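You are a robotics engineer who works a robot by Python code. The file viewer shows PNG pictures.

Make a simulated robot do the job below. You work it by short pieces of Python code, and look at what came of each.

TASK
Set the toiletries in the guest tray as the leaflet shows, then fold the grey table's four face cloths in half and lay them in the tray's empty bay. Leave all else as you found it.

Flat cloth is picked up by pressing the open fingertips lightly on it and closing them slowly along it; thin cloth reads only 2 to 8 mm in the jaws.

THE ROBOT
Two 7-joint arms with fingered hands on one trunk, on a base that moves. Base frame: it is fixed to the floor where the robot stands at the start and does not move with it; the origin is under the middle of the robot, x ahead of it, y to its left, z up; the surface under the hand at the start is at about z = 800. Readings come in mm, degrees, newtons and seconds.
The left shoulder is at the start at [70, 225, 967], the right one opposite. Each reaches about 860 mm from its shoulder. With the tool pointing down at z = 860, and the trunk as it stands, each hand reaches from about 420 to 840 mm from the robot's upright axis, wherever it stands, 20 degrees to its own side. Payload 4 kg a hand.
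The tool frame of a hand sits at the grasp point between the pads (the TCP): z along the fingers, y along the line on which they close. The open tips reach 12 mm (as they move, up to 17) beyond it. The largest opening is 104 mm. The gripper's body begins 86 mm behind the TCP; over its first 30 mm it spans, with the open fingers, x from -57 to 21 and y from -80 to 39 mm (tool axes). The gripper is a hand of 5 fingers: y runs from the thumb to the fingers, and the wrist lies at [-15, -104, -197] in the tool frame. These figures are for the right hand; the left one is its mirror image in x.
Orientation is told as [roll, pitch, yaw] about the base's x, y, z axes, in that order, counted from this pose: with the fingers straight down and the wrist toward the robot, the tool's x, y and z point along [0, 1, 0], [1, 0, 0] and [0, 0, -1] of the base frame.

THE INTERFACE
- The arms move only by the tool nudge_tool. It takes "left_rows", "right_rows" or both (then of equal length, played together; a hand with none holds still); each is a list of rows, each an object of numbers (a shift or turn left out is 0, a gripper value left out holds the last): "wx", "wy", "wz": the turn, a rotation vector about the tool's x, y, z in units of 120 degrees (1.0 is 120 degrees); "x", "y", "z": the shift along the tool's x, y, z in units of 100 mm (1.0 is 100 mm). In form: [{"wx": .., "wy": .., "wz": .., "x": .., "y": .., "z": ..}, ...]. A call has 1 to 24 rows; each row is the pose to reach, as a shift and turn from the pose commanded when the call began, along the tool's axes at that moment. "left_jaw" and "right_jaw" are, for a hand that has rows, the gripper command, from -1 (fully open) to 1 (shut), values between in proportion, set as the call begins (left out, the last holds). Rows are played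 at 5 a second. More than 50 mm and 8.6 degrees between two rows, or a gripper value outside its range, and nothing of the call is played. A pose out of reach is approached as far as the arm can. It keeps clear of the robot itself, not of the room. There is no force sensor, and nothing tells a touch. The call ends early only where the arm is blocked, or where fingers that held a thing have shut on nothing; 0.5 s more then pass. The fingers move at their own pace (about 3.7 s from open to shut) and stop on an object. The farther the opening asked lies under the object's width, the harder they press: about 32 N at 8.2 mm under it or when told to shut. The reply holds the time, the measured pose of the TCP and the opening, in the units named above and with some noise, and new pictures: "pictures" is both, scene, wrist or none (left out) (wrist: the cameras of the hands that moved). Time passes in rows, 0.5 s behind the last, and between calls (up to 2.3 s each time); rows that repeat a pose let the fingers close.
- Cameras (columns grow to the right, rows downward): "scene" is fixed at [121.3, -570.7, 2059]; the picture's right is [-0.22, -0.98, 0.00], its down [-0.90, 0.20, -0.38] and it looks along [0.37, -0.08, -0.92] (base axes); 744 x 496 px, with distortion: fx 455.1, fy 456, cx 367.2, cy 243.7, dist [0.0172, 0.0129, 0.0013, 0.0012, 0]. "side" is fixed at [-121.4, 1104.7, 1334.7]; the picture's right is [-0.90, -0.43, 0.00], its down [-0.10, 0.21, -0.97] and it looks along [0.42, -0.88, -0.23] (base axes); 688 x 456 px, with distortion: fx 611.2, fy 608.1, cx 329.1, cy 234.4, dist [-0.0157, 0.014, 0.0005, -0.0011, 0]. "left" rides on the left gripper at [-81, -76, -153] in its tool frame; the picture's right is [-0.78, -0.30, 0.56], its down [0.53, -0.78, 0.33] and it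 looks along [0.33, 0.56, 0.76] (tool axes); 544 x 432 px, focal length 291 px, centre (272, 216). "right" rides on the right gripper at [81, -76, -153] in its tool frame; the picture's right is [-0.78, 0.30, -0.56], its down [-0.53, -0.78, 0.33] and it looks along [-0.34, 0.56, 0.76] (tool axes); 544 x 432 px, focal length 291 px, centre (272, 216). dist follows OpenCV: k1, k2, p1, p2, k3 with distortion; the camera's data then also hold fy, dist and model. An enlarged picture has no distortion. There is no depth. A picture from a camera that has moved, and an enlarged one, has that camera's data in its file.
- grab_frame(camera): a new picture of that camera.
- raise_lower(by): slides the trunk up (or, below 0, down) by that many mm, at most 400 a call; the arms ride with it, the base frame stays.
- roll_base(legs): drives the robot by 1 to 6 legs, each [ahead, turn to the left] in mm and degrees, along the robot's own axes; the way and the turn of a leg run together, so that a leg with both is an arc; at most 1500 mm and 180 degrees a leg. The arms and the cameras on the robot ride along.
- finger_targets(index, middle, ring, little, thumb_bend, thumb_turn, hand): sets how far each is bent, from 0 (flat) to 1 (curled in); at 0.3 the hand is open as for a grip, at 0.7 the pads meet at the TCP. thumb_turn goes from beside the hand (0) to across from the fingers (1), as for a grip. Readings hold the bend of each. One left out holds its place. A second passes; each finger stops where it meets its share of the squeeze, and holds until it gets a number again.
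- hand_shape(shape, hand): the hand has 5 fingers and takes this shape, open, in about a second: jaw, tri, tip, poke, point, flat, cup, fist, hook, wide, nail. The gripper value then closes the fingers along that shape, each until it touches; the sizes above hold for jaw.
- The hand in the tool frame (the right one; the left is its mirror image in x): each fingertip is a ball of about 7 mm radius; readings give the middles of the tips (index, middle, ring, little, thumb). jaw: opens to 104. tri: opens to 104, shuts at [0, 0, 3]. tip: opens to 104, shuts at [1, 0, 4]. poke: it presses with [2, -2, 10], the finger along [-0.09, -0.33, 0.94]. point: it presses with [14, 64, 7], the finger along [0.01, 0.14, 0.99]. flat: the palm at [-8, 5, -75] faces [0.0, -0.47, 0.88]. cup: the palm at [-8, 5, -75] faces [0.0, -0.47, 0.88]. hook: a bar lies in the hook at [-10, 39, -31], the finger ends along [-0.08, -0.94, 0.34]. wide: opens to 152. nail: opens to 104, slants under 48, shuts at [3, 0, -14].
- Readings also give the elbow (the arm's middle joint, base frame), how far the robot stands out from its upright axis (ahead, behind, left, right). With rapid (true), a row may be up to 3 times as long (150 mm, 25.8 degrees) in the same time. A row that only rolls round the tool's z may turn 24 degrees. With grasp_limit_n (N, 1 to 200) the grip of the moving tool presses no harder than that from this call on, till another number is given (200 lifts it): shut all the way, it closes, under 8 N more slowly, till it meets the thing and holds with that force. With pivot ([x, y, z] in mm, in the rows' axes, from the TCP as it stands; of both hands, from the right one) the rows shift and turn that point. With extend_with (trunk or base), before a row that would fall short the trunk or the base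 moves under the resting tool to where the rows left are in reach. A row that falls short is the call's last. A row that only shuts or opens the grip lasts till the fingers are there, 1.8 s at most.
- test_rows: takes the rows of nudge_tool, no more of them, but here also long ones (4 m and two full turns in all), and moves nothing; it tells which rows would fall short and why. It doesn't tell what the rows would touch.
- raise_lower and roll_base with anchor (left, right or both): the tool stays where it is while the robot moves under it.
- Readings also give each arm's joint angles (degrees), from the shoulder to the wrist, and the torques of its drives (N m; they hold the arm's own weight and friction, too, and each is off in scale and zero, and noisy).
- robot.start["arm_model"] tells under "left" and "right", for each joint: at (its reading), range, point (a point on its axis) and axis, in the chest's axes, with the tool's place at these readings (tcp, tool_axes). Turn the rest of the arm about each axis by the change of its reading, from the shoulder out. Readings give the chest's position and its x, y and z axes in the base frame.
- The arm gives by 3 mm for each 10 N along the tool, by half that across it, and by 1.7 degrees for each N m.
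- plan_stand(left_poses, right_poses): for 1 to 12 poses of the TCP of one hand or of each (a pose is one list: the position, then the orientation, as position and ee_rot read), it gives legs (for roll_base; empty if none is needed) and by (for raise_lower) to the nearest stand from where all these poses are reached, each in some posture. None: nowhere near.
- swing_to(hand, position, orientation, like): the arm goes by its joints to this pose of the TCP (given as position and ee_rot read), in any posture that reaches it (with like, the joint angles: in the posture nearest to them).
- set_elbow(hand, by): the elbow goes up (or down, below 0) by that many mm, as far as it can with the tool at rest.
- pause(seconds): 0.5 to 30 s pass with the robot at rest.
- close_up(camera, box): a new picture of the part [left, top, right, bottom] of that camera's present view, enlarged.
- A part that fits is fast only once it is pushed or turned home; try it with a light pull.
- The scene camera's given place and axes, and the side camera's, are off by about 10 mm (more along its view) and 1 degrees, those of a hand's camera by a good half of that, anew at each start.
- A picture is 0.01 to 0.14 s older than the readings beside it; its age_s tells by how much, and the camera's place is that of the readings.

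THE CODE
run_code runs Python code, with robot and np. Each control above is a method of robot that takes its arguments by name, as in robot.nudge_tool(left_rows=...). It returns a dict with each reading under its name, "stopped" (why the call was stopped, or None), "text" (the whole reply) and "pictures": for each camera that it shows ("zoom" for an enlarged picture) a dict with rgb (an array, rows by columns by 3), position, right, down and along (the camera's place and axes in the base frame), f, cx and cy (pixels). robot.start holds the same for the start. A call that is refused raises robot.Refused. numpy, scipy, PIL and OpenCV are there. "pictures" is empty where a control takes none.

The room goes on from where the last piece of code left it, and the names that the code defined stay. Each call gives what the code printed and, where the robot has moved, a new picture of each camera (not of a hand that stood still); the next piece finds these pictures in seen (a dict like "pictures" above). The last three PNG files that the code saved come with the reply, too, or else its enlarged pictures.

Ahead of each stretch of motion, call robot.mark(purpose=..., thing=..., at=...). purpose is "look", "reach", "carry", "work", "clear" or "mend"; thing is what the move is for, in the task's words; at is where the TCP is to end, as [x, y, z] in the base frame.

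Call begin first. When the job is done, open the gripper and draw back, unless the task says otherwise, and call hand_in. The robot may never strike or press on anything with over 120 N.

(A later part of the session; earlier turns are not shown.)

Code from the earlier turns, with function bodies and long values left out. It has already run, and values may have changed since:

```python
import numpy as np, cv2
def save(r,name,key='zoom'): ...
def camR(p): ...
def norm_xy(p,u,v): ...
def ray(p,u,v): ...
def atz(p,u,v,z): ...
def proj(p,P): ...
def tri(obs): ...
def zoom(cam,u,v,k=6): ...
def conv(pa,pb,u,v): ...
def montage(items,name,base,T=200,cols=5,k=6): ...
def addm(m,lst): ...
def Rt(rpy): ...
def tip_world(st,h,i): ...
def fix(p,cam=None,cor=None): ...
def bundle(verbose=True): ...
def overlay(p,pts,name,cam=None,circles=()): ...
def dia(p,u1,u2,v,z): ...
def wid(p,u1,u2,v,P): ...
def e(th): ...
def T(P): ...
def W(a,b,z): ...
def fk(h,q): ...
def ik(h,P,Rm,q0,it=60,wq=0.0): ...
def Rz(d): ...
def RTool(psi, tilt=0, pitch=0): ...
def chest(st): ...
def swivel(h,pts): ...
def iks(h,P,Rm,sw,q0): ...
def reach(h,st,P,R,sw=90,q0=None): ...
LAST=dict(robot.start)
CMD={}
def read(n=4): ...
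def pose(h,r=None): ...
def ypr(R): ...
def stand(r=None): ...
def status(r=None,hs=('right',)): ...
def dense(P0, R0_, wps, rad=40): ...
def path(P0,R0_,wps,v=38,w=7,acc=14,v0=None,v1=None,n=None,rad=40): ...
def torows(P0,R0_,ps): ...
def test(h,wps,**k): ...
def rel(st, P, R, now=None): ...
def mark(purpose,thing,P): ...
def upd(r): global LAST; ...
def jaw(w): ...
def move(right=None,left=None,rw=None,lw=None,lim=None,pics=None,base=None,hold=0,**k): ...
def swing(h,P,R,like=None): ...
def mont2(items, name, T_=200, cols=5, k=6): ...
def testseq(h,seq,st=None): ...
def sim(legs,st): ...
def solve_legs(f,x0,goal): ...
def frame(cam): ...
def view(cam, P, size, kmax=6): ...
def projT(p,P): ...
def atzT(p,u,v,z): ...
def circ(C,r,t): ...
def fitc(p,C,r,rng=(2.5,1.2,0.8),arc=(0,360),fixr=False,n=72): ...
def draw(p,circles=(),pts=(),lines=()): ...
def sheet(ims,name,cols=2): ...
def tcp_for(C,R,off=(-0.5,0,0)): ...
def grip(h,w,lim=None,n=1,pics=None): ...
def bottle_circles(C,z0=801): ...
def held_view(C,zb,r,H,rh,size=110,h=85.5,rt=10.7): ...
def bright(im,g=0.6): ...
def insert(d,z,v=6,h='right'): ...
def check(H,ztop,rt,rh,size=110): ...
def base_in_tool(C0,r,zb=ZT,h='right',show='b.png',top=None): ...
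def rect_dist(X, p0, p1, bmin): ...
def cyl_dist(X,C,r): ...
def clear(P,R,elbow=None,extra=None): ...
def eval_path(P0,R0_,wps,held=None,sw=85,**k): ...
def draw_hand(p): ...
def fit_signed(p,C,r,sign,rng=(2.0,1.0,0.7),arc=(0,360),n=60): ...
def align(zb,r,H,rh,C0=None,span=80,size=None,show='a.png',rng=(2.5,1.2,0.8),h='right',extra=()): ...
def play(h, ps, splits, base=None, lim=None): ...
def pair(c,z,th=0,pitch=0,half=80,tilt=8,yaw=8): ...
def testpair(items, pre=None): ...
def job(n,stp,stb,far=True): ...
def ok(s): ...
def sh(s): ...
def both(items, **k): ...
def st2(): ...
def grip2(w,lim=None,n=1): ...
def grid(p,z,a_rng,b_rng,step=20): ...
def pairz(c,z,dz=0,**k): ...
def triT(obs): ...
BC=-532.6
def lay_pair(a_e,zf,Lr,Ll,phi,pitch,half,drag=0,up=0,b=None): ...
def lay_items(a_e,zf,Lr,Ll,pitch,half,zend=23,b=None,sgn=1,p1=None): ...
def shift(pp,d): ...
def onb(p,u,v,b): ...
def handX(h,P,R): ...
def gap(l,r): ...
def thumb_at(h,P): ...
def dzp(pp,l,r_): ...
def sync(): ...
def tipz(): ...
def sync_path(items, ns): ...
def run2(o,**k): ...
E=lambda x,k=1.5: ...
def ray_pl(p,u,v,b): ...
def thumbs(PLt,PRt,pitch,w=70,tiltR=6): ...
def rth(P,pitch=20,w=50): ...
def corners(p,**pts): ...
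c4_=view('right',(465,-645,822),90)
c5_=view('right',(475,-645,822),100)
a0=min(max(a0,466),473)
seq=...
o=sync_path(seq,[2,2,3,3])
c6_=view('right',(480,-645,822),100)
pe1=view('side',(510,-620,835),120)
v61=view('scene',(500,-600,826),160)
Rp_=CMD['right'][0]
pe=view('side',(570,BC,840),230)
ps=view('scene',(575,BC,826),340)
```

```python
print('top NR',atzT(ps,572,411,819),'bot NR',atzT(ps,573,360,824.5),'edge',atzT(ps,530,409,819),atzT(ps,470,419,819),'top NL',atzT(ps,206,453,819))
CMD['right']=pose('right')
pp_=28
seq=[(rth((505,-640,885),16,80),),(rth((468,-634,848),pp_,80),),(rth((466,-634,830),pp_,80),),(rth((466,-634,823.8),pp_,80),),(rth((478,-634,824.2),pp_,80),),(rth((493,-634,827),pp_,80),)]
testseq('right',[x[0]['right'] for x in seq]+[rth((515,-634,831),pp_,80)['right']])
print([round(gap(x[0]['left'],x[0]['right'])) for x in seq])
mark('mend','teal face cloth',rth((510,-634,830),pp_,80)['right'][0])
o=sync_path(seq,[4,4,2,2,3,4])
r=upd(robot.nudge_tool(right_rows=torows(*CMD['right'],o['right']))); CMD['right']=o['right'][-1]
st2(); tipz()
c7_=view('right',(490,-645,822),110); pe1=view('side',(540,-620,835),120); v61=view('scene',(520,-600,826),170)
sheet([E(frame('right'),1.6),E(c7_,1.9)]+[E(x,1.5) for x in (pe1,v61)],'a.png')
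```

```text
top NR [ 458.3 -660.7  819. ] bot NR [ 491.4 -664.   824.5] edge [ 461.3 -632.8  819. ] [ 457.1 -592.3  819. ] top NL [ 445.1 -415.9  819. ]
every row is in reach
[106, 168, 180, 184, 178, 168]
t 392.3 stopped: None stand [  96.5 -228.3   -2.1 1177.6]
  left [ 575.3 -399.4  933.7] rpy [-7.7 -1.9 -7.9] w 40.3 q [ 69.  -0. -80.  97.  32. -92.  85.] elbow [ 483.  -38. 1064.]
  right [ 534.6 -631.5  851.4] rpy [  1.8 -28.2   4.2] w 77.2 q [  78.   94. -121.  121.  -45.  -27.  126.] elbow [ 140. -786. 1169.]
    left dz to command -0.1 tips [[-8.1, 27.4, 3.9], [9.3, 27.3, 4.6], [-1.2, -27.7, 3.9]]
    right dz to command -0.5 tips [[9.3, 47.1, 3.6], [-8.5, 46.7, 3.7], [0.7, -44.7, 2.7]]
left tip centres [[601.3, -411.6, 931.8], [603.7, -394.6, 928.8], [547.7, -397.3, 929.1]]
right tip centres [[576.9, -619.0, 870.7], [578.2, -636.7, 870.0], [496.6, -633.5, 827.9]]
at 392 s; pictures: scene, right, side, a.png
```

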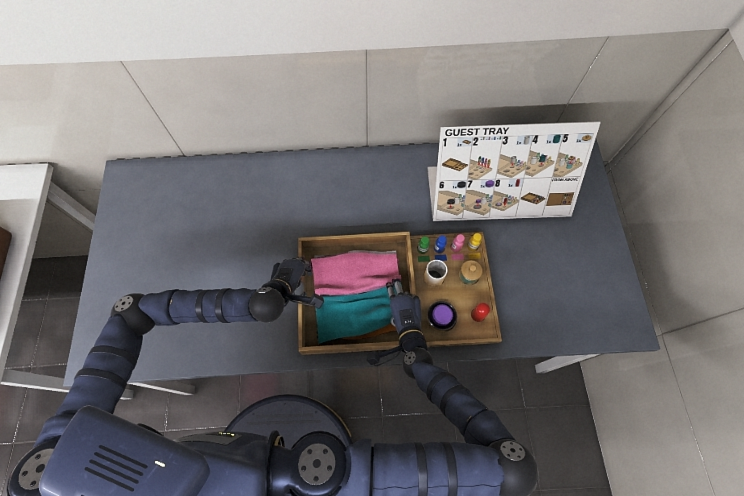

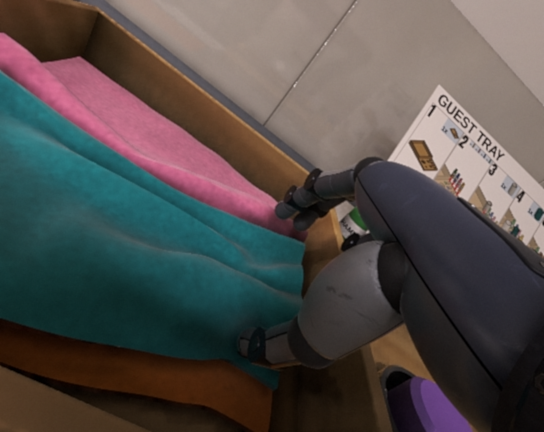

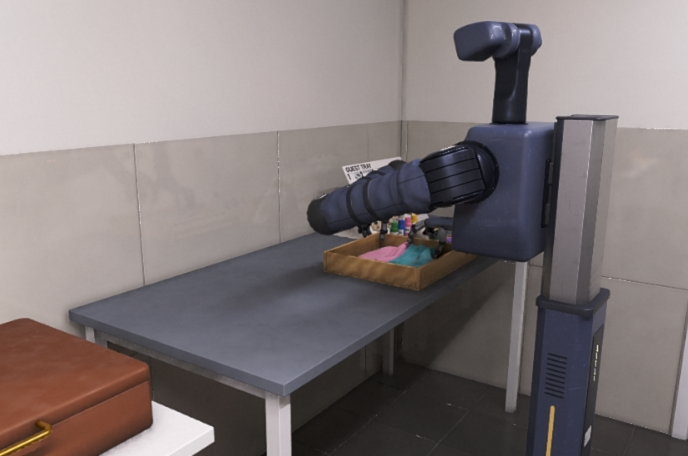

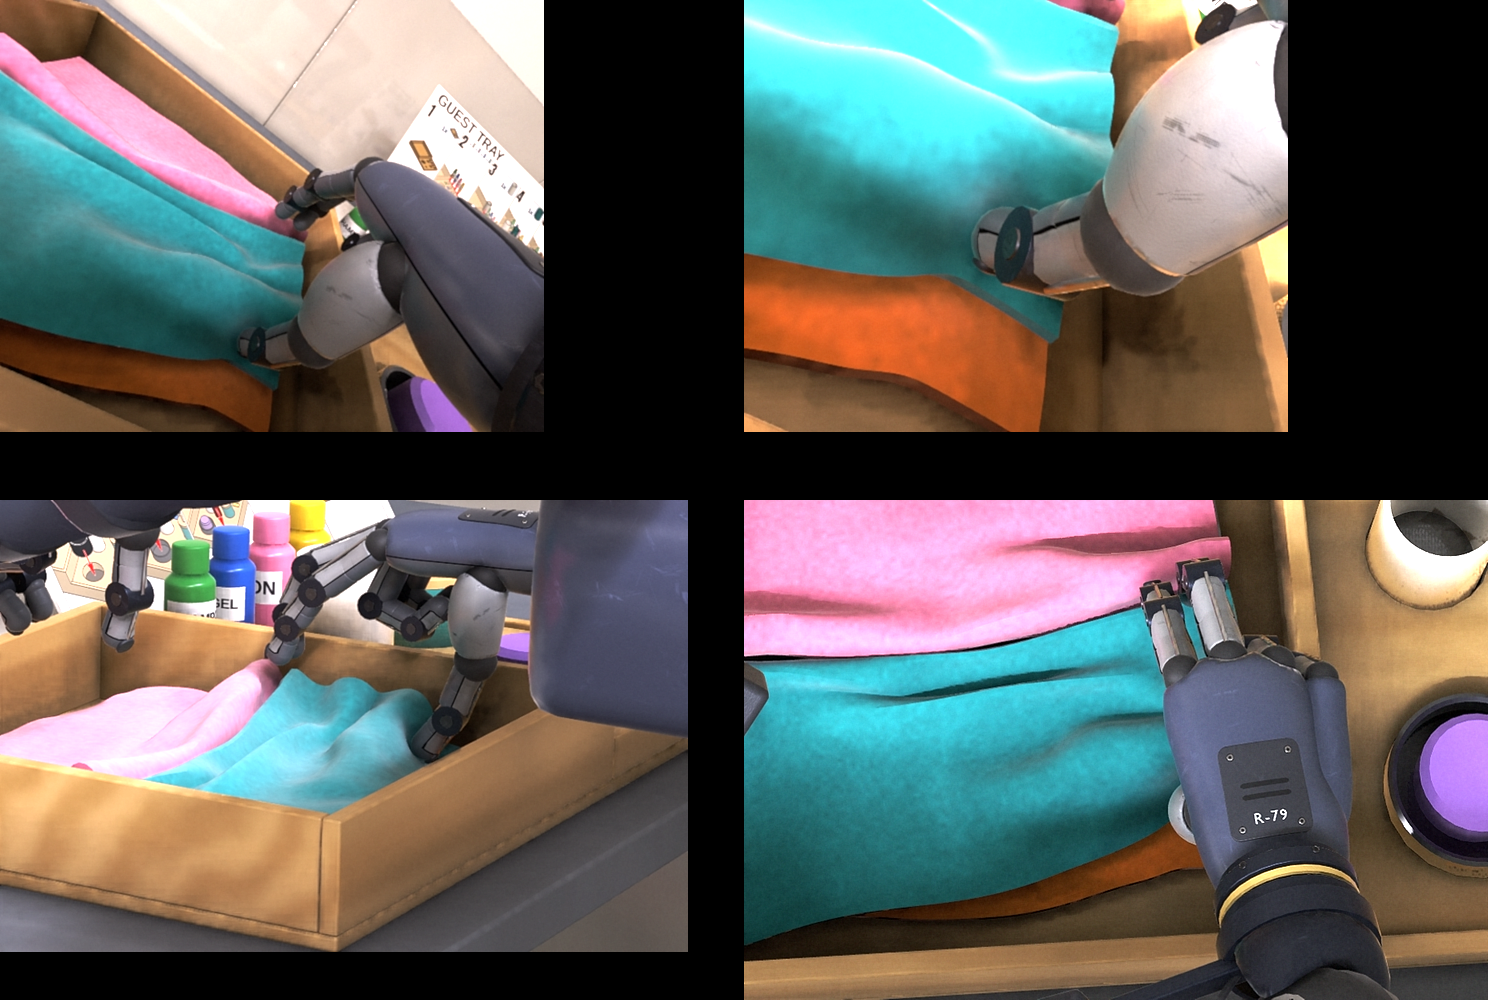

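```python
corners(c7_,top=(318,335))
seq=[(rth((506,-634,833.5),pp_,80),),(rth((523,-635,841),26,80),),(rth((543,-636,849),24,80),)]
o=sync_path(seq,[3,3,3])
r=upd(robot.nudge_tool(right_rows=torows(*CMD['right'],o['right']))); CMD['right']=o['right'][-1]
st2(); tipz()
pe1=view('side',(540,-620,835),120); v61=view('scene',(520,-600,826),170); fr=frame('right')
sheet([E(fr,1.6),E(view('left',(540,-620,840),150),1.6)]+[E(x,1.5) for x in (pe1,v61)],'a.png')
```

```text
{'top': [485.5, -657.9, 825.0]}
t 394.6 stopped: None stand [  96.4 -228.3   -2.1 1177.7]
  left [ 575.2 -399.5  933.6] rpy [-7.7 -1.9 -7.9] w 40.3 q [ 69.  -0. -80.  97.  32. -92.  85.] elbow [ 483.  -39. 1064.]
  right [ 585.7 -632.2  871.3] rpy [  2.3 -24.3   4. ] w 80.1 q [  80.   88. -114.  116.  -13.  -21.  100.] elbow [ 171. -786. 1165.]
    left dz to command -0.2 tips [[-8.1, 27.4, 3.9], [9.3, 27.3, 4.6], [-1.2, -27.7, 3.9]]
    right dz to command 0.3 tips [[9.3, 47.1, 3.6], [-8.5, 46.7, 3.7], [0.5, -48.2, 3.0]]
left tip centres [[601.2, -411.7, 931.7], [603.6, -394.7, 928.7], [547.7, -397.4, 929.0]]
right tip centres [[629.2, -619.7, 887.7], [630.5, -637.4, 886.8], [543.1, -634.6, 848.8]]
at 395 s; pictures: scene, right, side, a.png
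```

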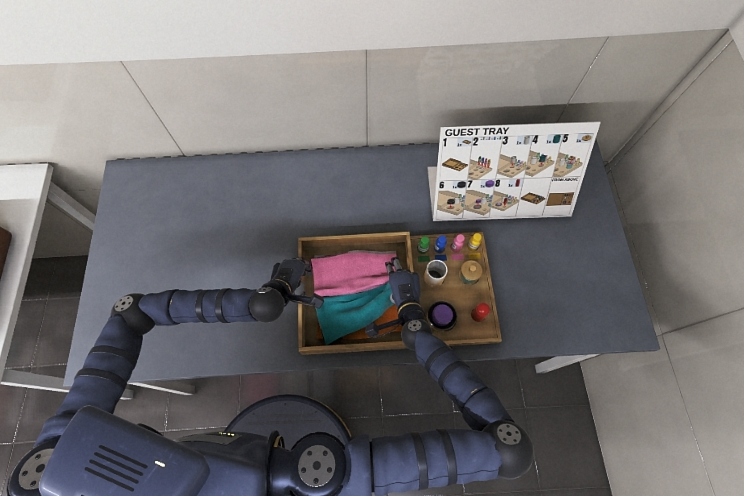

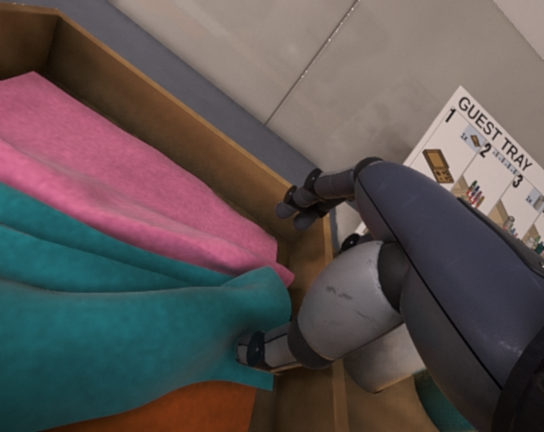

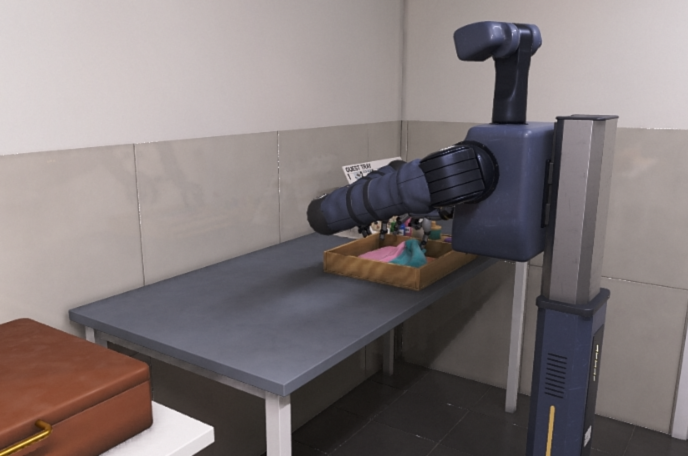

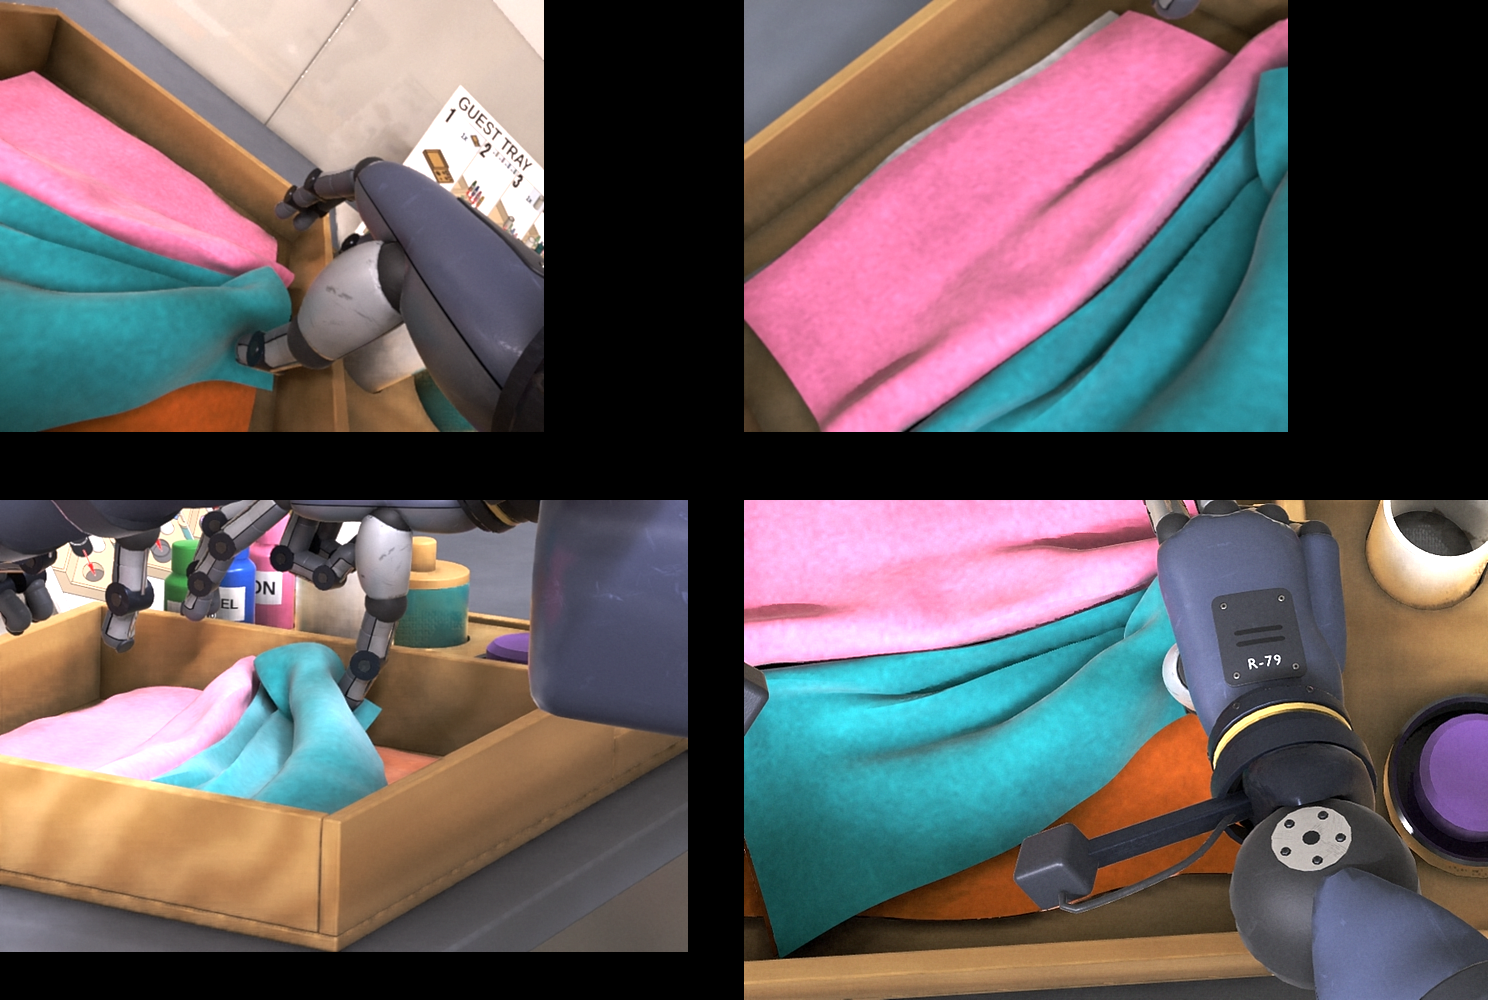

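```python
cz=view('right',(535,-640,845),90); 
seq=[(rth((523,-635,839),26,80),),(rth((506,-634,831),pp_,80),),(rth((494,-634,827),pp_,80),)]
o=sync_path(seq,[4,4,3])
r=upd(robot.nudge_tool(right_rows=torows(*CMD['right'],o['right']))); CMD['right']=o['right'][-1]
st2(); tipz()
c8_=view('right',(490,-645,822),110); pe1=view('side',(540,-620,835),120); v61=view('scene',(520,-560,826),220)
sheet([E(cz,1.9),E(c8_,1.9)]+[E(x,1.5) for x in (pe1,v61)],'a.png')
```

```text
t 397.2 stopped: None stand [  96.3 -228.3   -2.1 1177.7]
  left [ 575.  -399.5  933.7] rpy [-7.7 -1.9 -7.9] w 40.3 q [ 69.  -0. -80.  97.  32. -92.  85.] elbow [ 483.  -39. 1064.]
  right [ 535.  -630.9  851.3] rpy [  1.7 -27.9   4.2] w 79.7 q [  75.   94. -118.  121.  -44.  -27.  125.] elbow [ 141. -786. 1169.]
    left dz to command -0.1 tips [[-8.1, 27.4, 3.9], [9.3, 27.3, 4.6], [-1.2, -27.7, 3.9]]
    right dz to command -0.6 tips [[9.3, 47.1, 3.6], [-8.5, 46.7, 3.7], [0.5, -48.2, 3.0]]
left tip centres [[601.1, -411.7, 931.8], [603.4, -394.7, 928.8], [547.5, -397.4, 929.1]]
right tip centres [[577.3, -618.4, 870.4], [578.6, -636.2, 869.7], [493.8, -633.3, 826.1]]
at 397 s; pictures: scene, right, side, a.png
```

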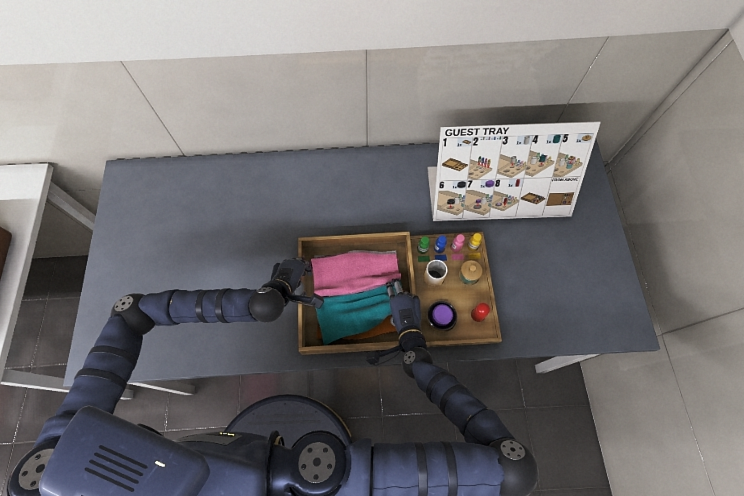

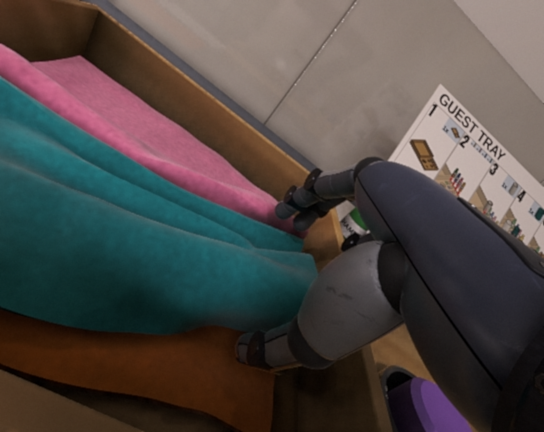

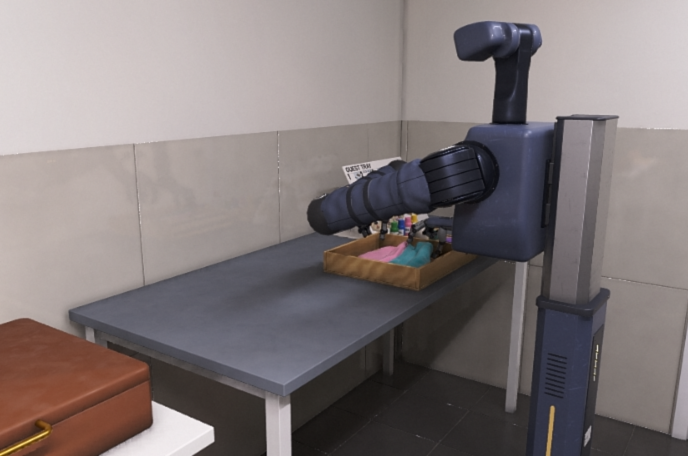

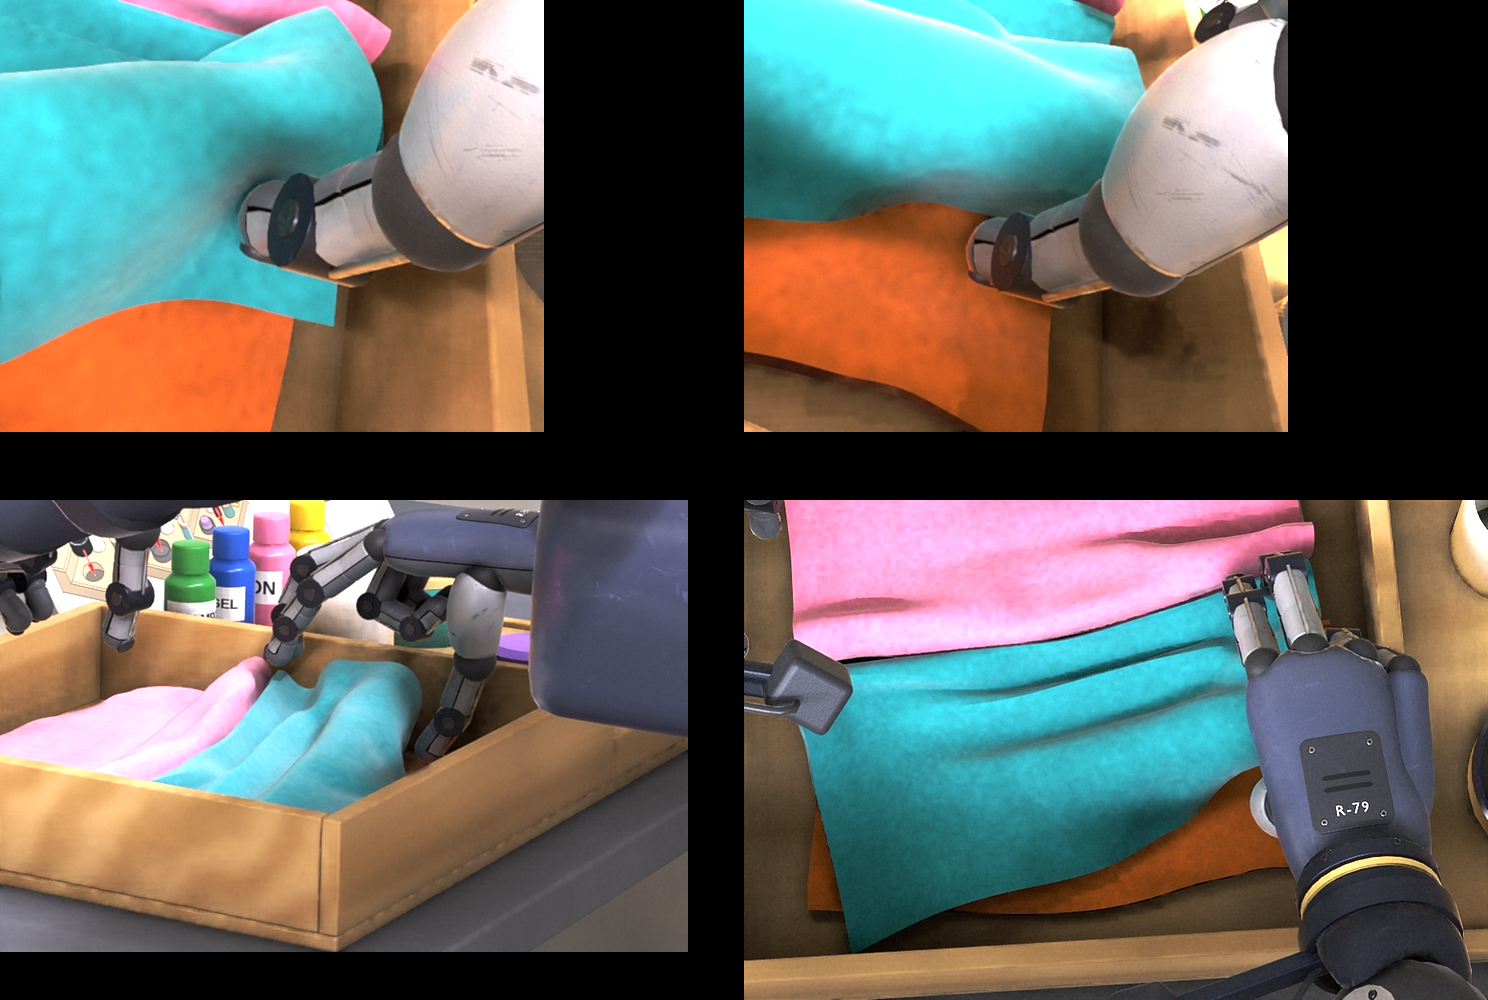

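```python
CMD['right']=pose('right')
Rp=RTool(6,5,0)
mark('mend','teal face cloth',(535,-630,848))
r=move(right=[(CMD['right'][0]+[-12,0,32],CMD['right'][1],15),(np.array([530,-632,895.]),Rp)],base=dict(CMD),rw=52,v=22,acc=9,v0=5)
st2(); tipz()
pe1=view('side',(540,-620,840),120); v61=view('scene',(530,-560,826),240); c9_=view('right',(525,-635,835),150); l9_=view('left',(500,-470,826),220)
sheet([E(x,1.5) for x in (pe1,v61)]+[E(c9_,1.7),E(l9_,1.6)],'a.png')
```

```text
t 399.0 stopped: None stand [  96.6 -228.2   -2.1 1178. ]
  left [ 575.3 -399.6  933.6] rpy [-7.6 -1.9 -7.9] w 40.3 q [ 69.  -0. -80.  97.  32. -92.  85.] elbow [ 483.  -39. 1064.]
  right [ 529.7 -632.2  894.9] rpy [ 5.2 -0.3  6.2] w 51.5 q [ 40.  93. -59. 119.  70. -36.  29.] elbow [ 154. -785. 1185.]
    left dz to command -0.2 tips [[-8.1, 27.4, 3.9], [9.3, 27.3, 4.6], [-1.2, -27.7, 3.9]]
    right dz to command -0.1 tips [[8.8, 33.4, 4.0], [-9.5, 32.8, 4.9], [0.7, -34.2, 3.2]]
left tip centres [[601.4, -411.8, 931.7], [603.7, -394.8, 928.7], [547.8, -397.5, 929.0]]
right tip centres [[561.9, -619.5, 891.9], [563.3, -637.6, 889.3], [495.6, -635.0, 891.6]]
at 399 s; pictures: scene, right, side, a.png
```

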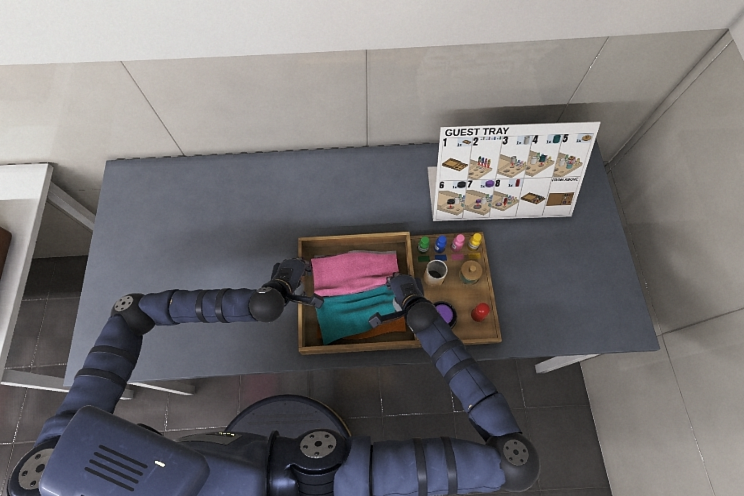

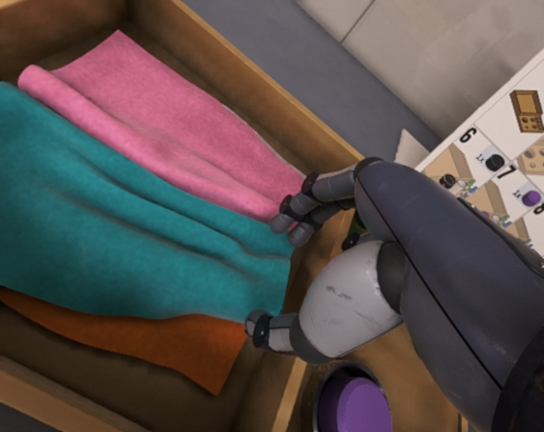

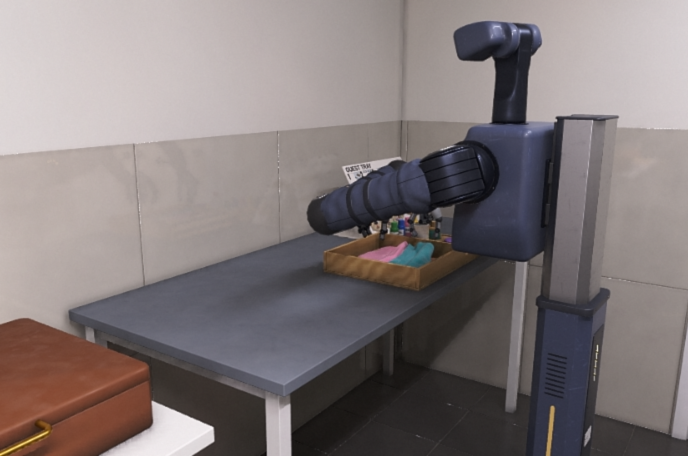

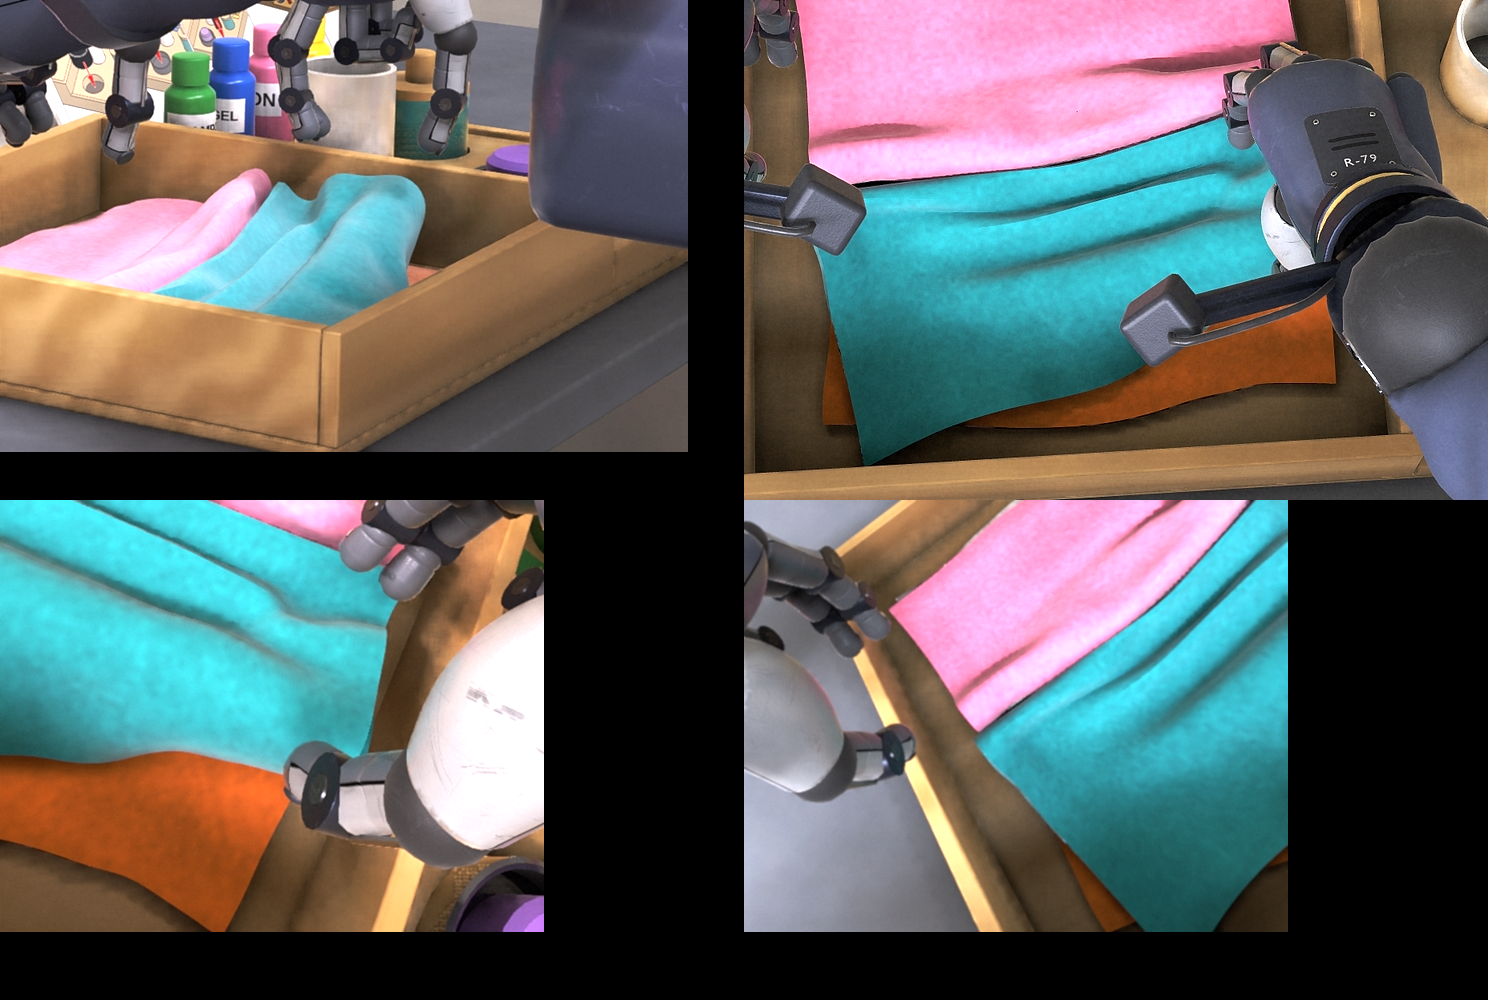

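```python
ps=view('scene',(560,-540,830),420); pr=frame('right'); pl=frame('left'); pd_=view('side',(560,-540,830),300)
E(ps,1.0).save('a.png')
sheet([E(pr,1.2).resize((816,648)),E(pl,1.2).resize((816,648))],'b.png')
E(pd_,1.0).save('c.png')
print(pose('right'),pose('left'))
```

```text
(array([ 529.7, -632.2,  894.9]), array([[-0.1,  1. , -0. ],
       [ 1. ,  0.1,  0.1],
       [ 0.1,  0. , -1. ]])) (array([ 575.3, -399.6,  933.6]), array([[ 0.1,  1. ,  0. ],
       [ 1. , -0.1, -0.1],
       [-0.1,  0. , -1. ]]))
at 399 s; pictures: a.png, b.png, c.png
```

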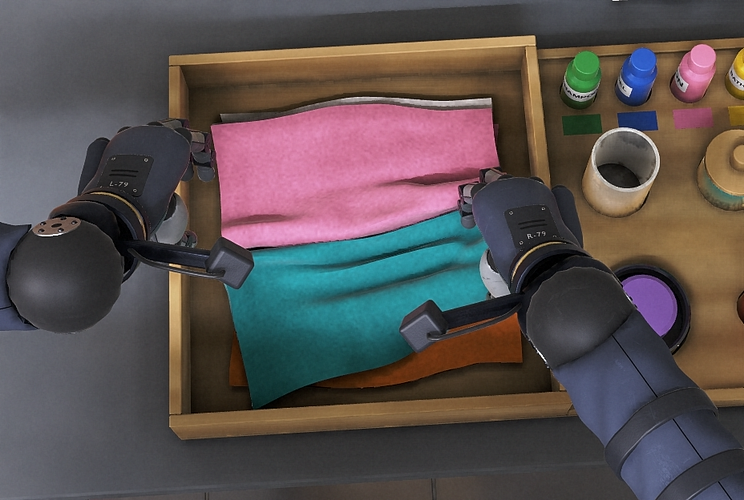

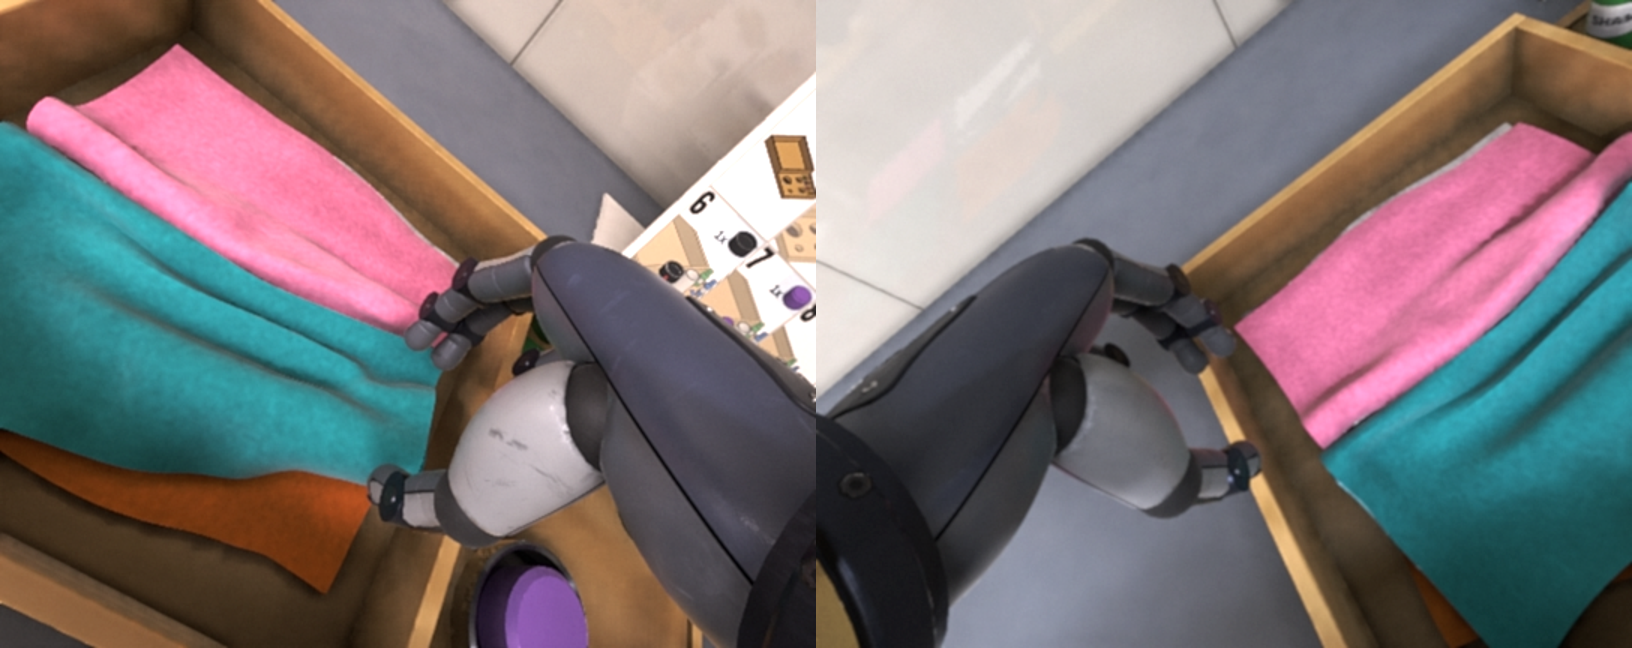

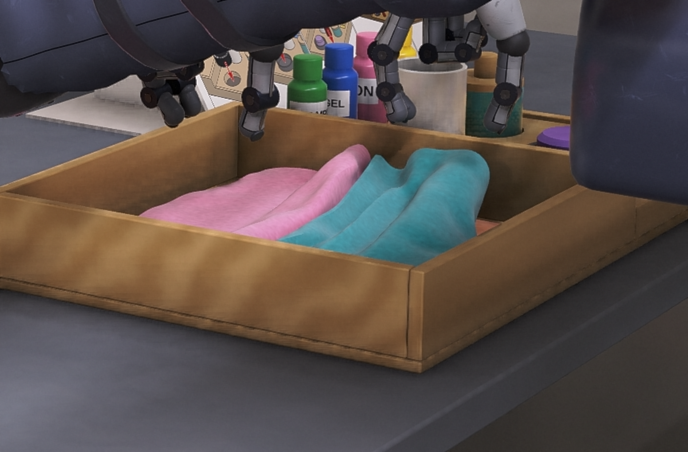

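```python
p1=view('right',(535,-630,840),130); p2=view('side',(535,-630,845),130)
sheet([E(p1,1.3).resize((816,648)),E(p2,1.2).resize((978,648))],'a.png')
print(LAST['right_fingertips'],LAST['right_width'])
```

```text
[[8.8, 33.4, 4.0], [-9.5, 32.8, 4.9], [-24.3, -7.4, -55.0], [-36.5, -8.1, -62.2], [0.7, -34.2, 3.2]] 51.5
at 399 s; pictures: a.png
```

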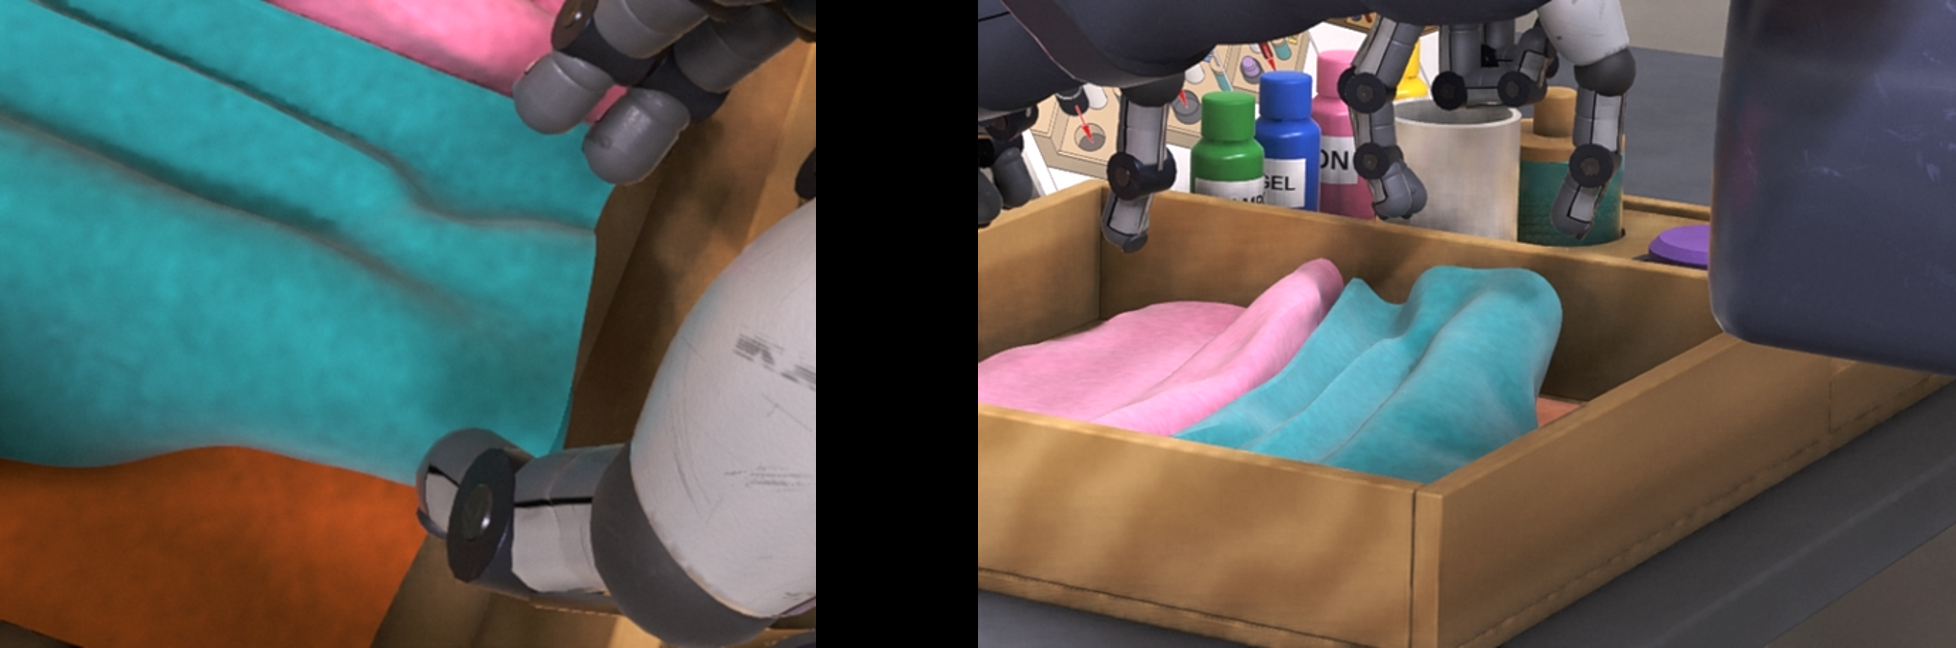

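```python
CMD['right']=pose('right'); R=RTool(6,5,0)
mark('mend','teal face cloth',(534,-632,848))
r=move(right=[(np.array([534,-632,848.]),R)],base=dict(CMD),v=80)
tipz()
r=grip('right',0,lim=20,n=3)
p1=view('right',(535,-630,840),170); p2=view('side',(535,-630,845),130)
sheet([E(p1,1.3).resize((816,648)),E(p2,1.2).resize((978,648))],'a.png')
print(pose('right')[0])
```

```text
left tip centres [[601.1, -411.7, 931.8], [603.5, -394.7, 928.8], [547.6, -397.4, 929.1]]
right tip centres [[566.5, -619.6, 844.7], [567.8, -637.7, 842.1], [500.1, -635.0, 845.0]]
grip 0.0 [[12.2, 1.7, 3.8], [-8.0, 5.3, 4.6], [-23.8, -6.7, -63.5], [-35.9, -7.5, -68.4], [0.3, -18.9, 4.0]] None
[ 534.3 -632.3  848.3]
at 404 s; pictures: scene, right, side, a.png
```

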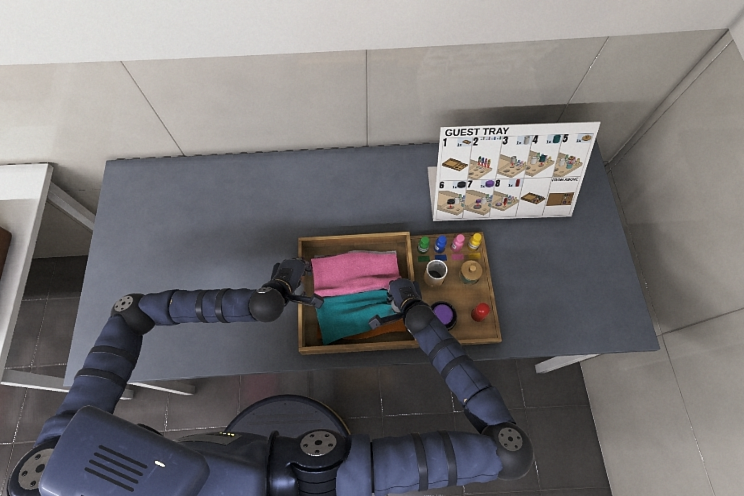

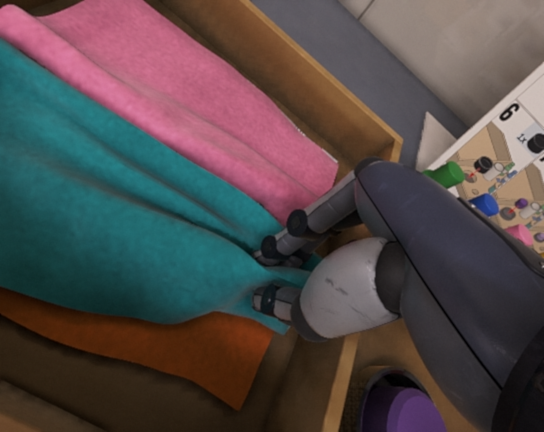

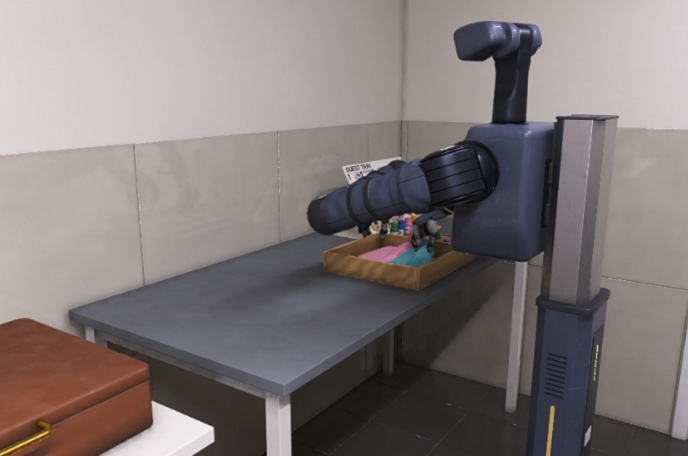

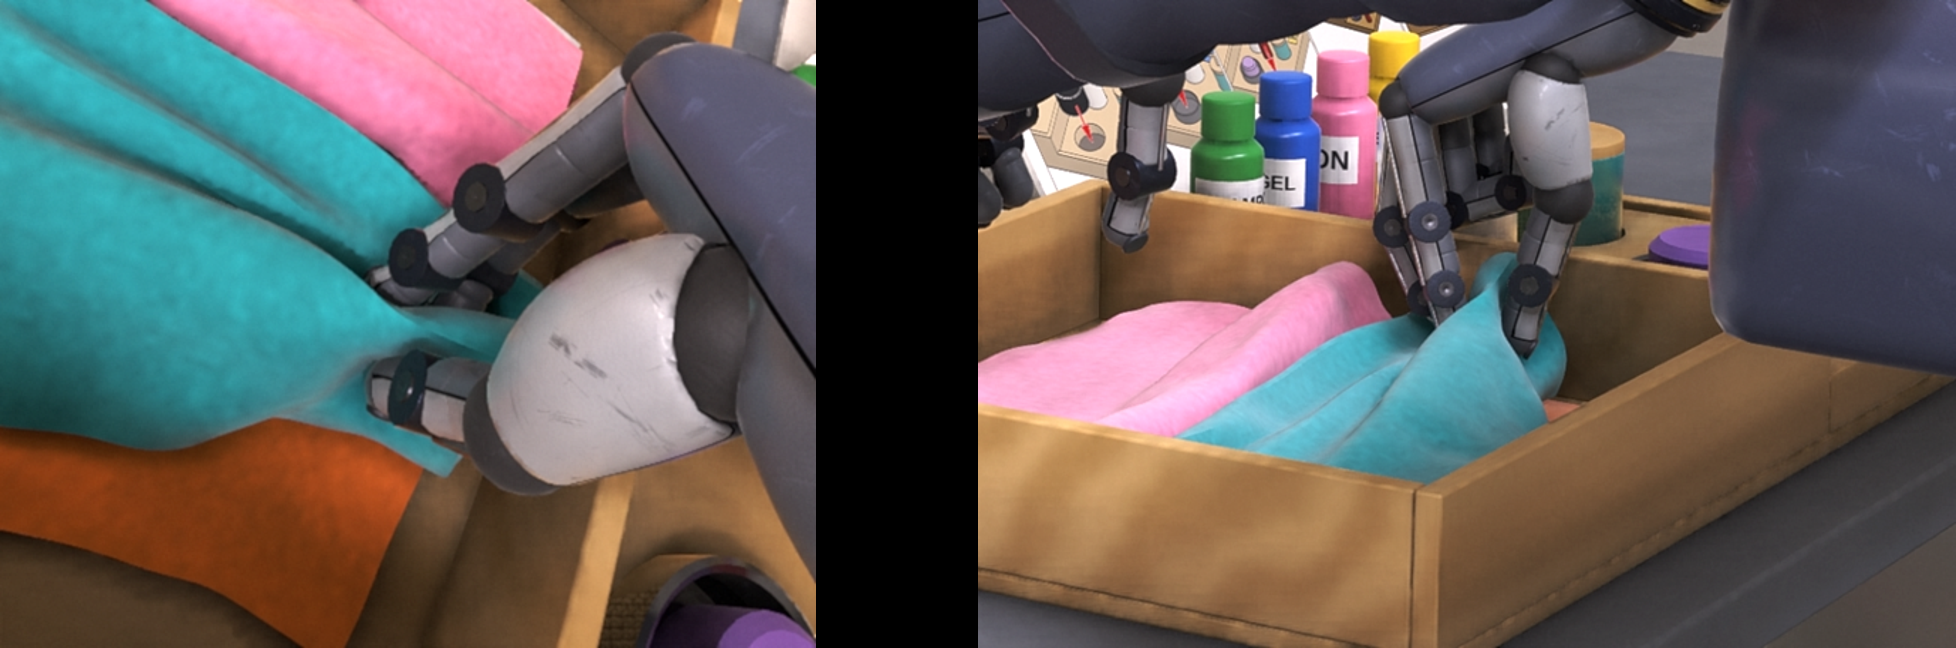

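```python
mark('mend','teal face cloth',(520,-632,885))
r=move(right=[(np.array([520,-632,885.]),R)],base=dict(CMD),v=70)
print(r['right_fingertips'])
p1=view('right',(525,-630,850),200); p2=view('side',(535,-630,855),150); p3=view('scene',(560,-540,830),420); p4=view('left',(530,-600,840),250)
sheet([E(p1,1.3).resize((816,648)),E(p2,1.2).resize((978,648))],'a.png')
sheet([E(p3,1.1).resize((972,648)),E(p4,1.3).resize((816,648))],'b.png')
```

```text
[[12.2, 1.7, 3.8], [-8.0, 5.3, 4.6], [-25.4, -3.7, -64.4], [-36.4, -6.0, -69.7], [0.3, -18.9, 4.0]]
at 405 s; pictures: scene, right, side, a.png, b.png
```

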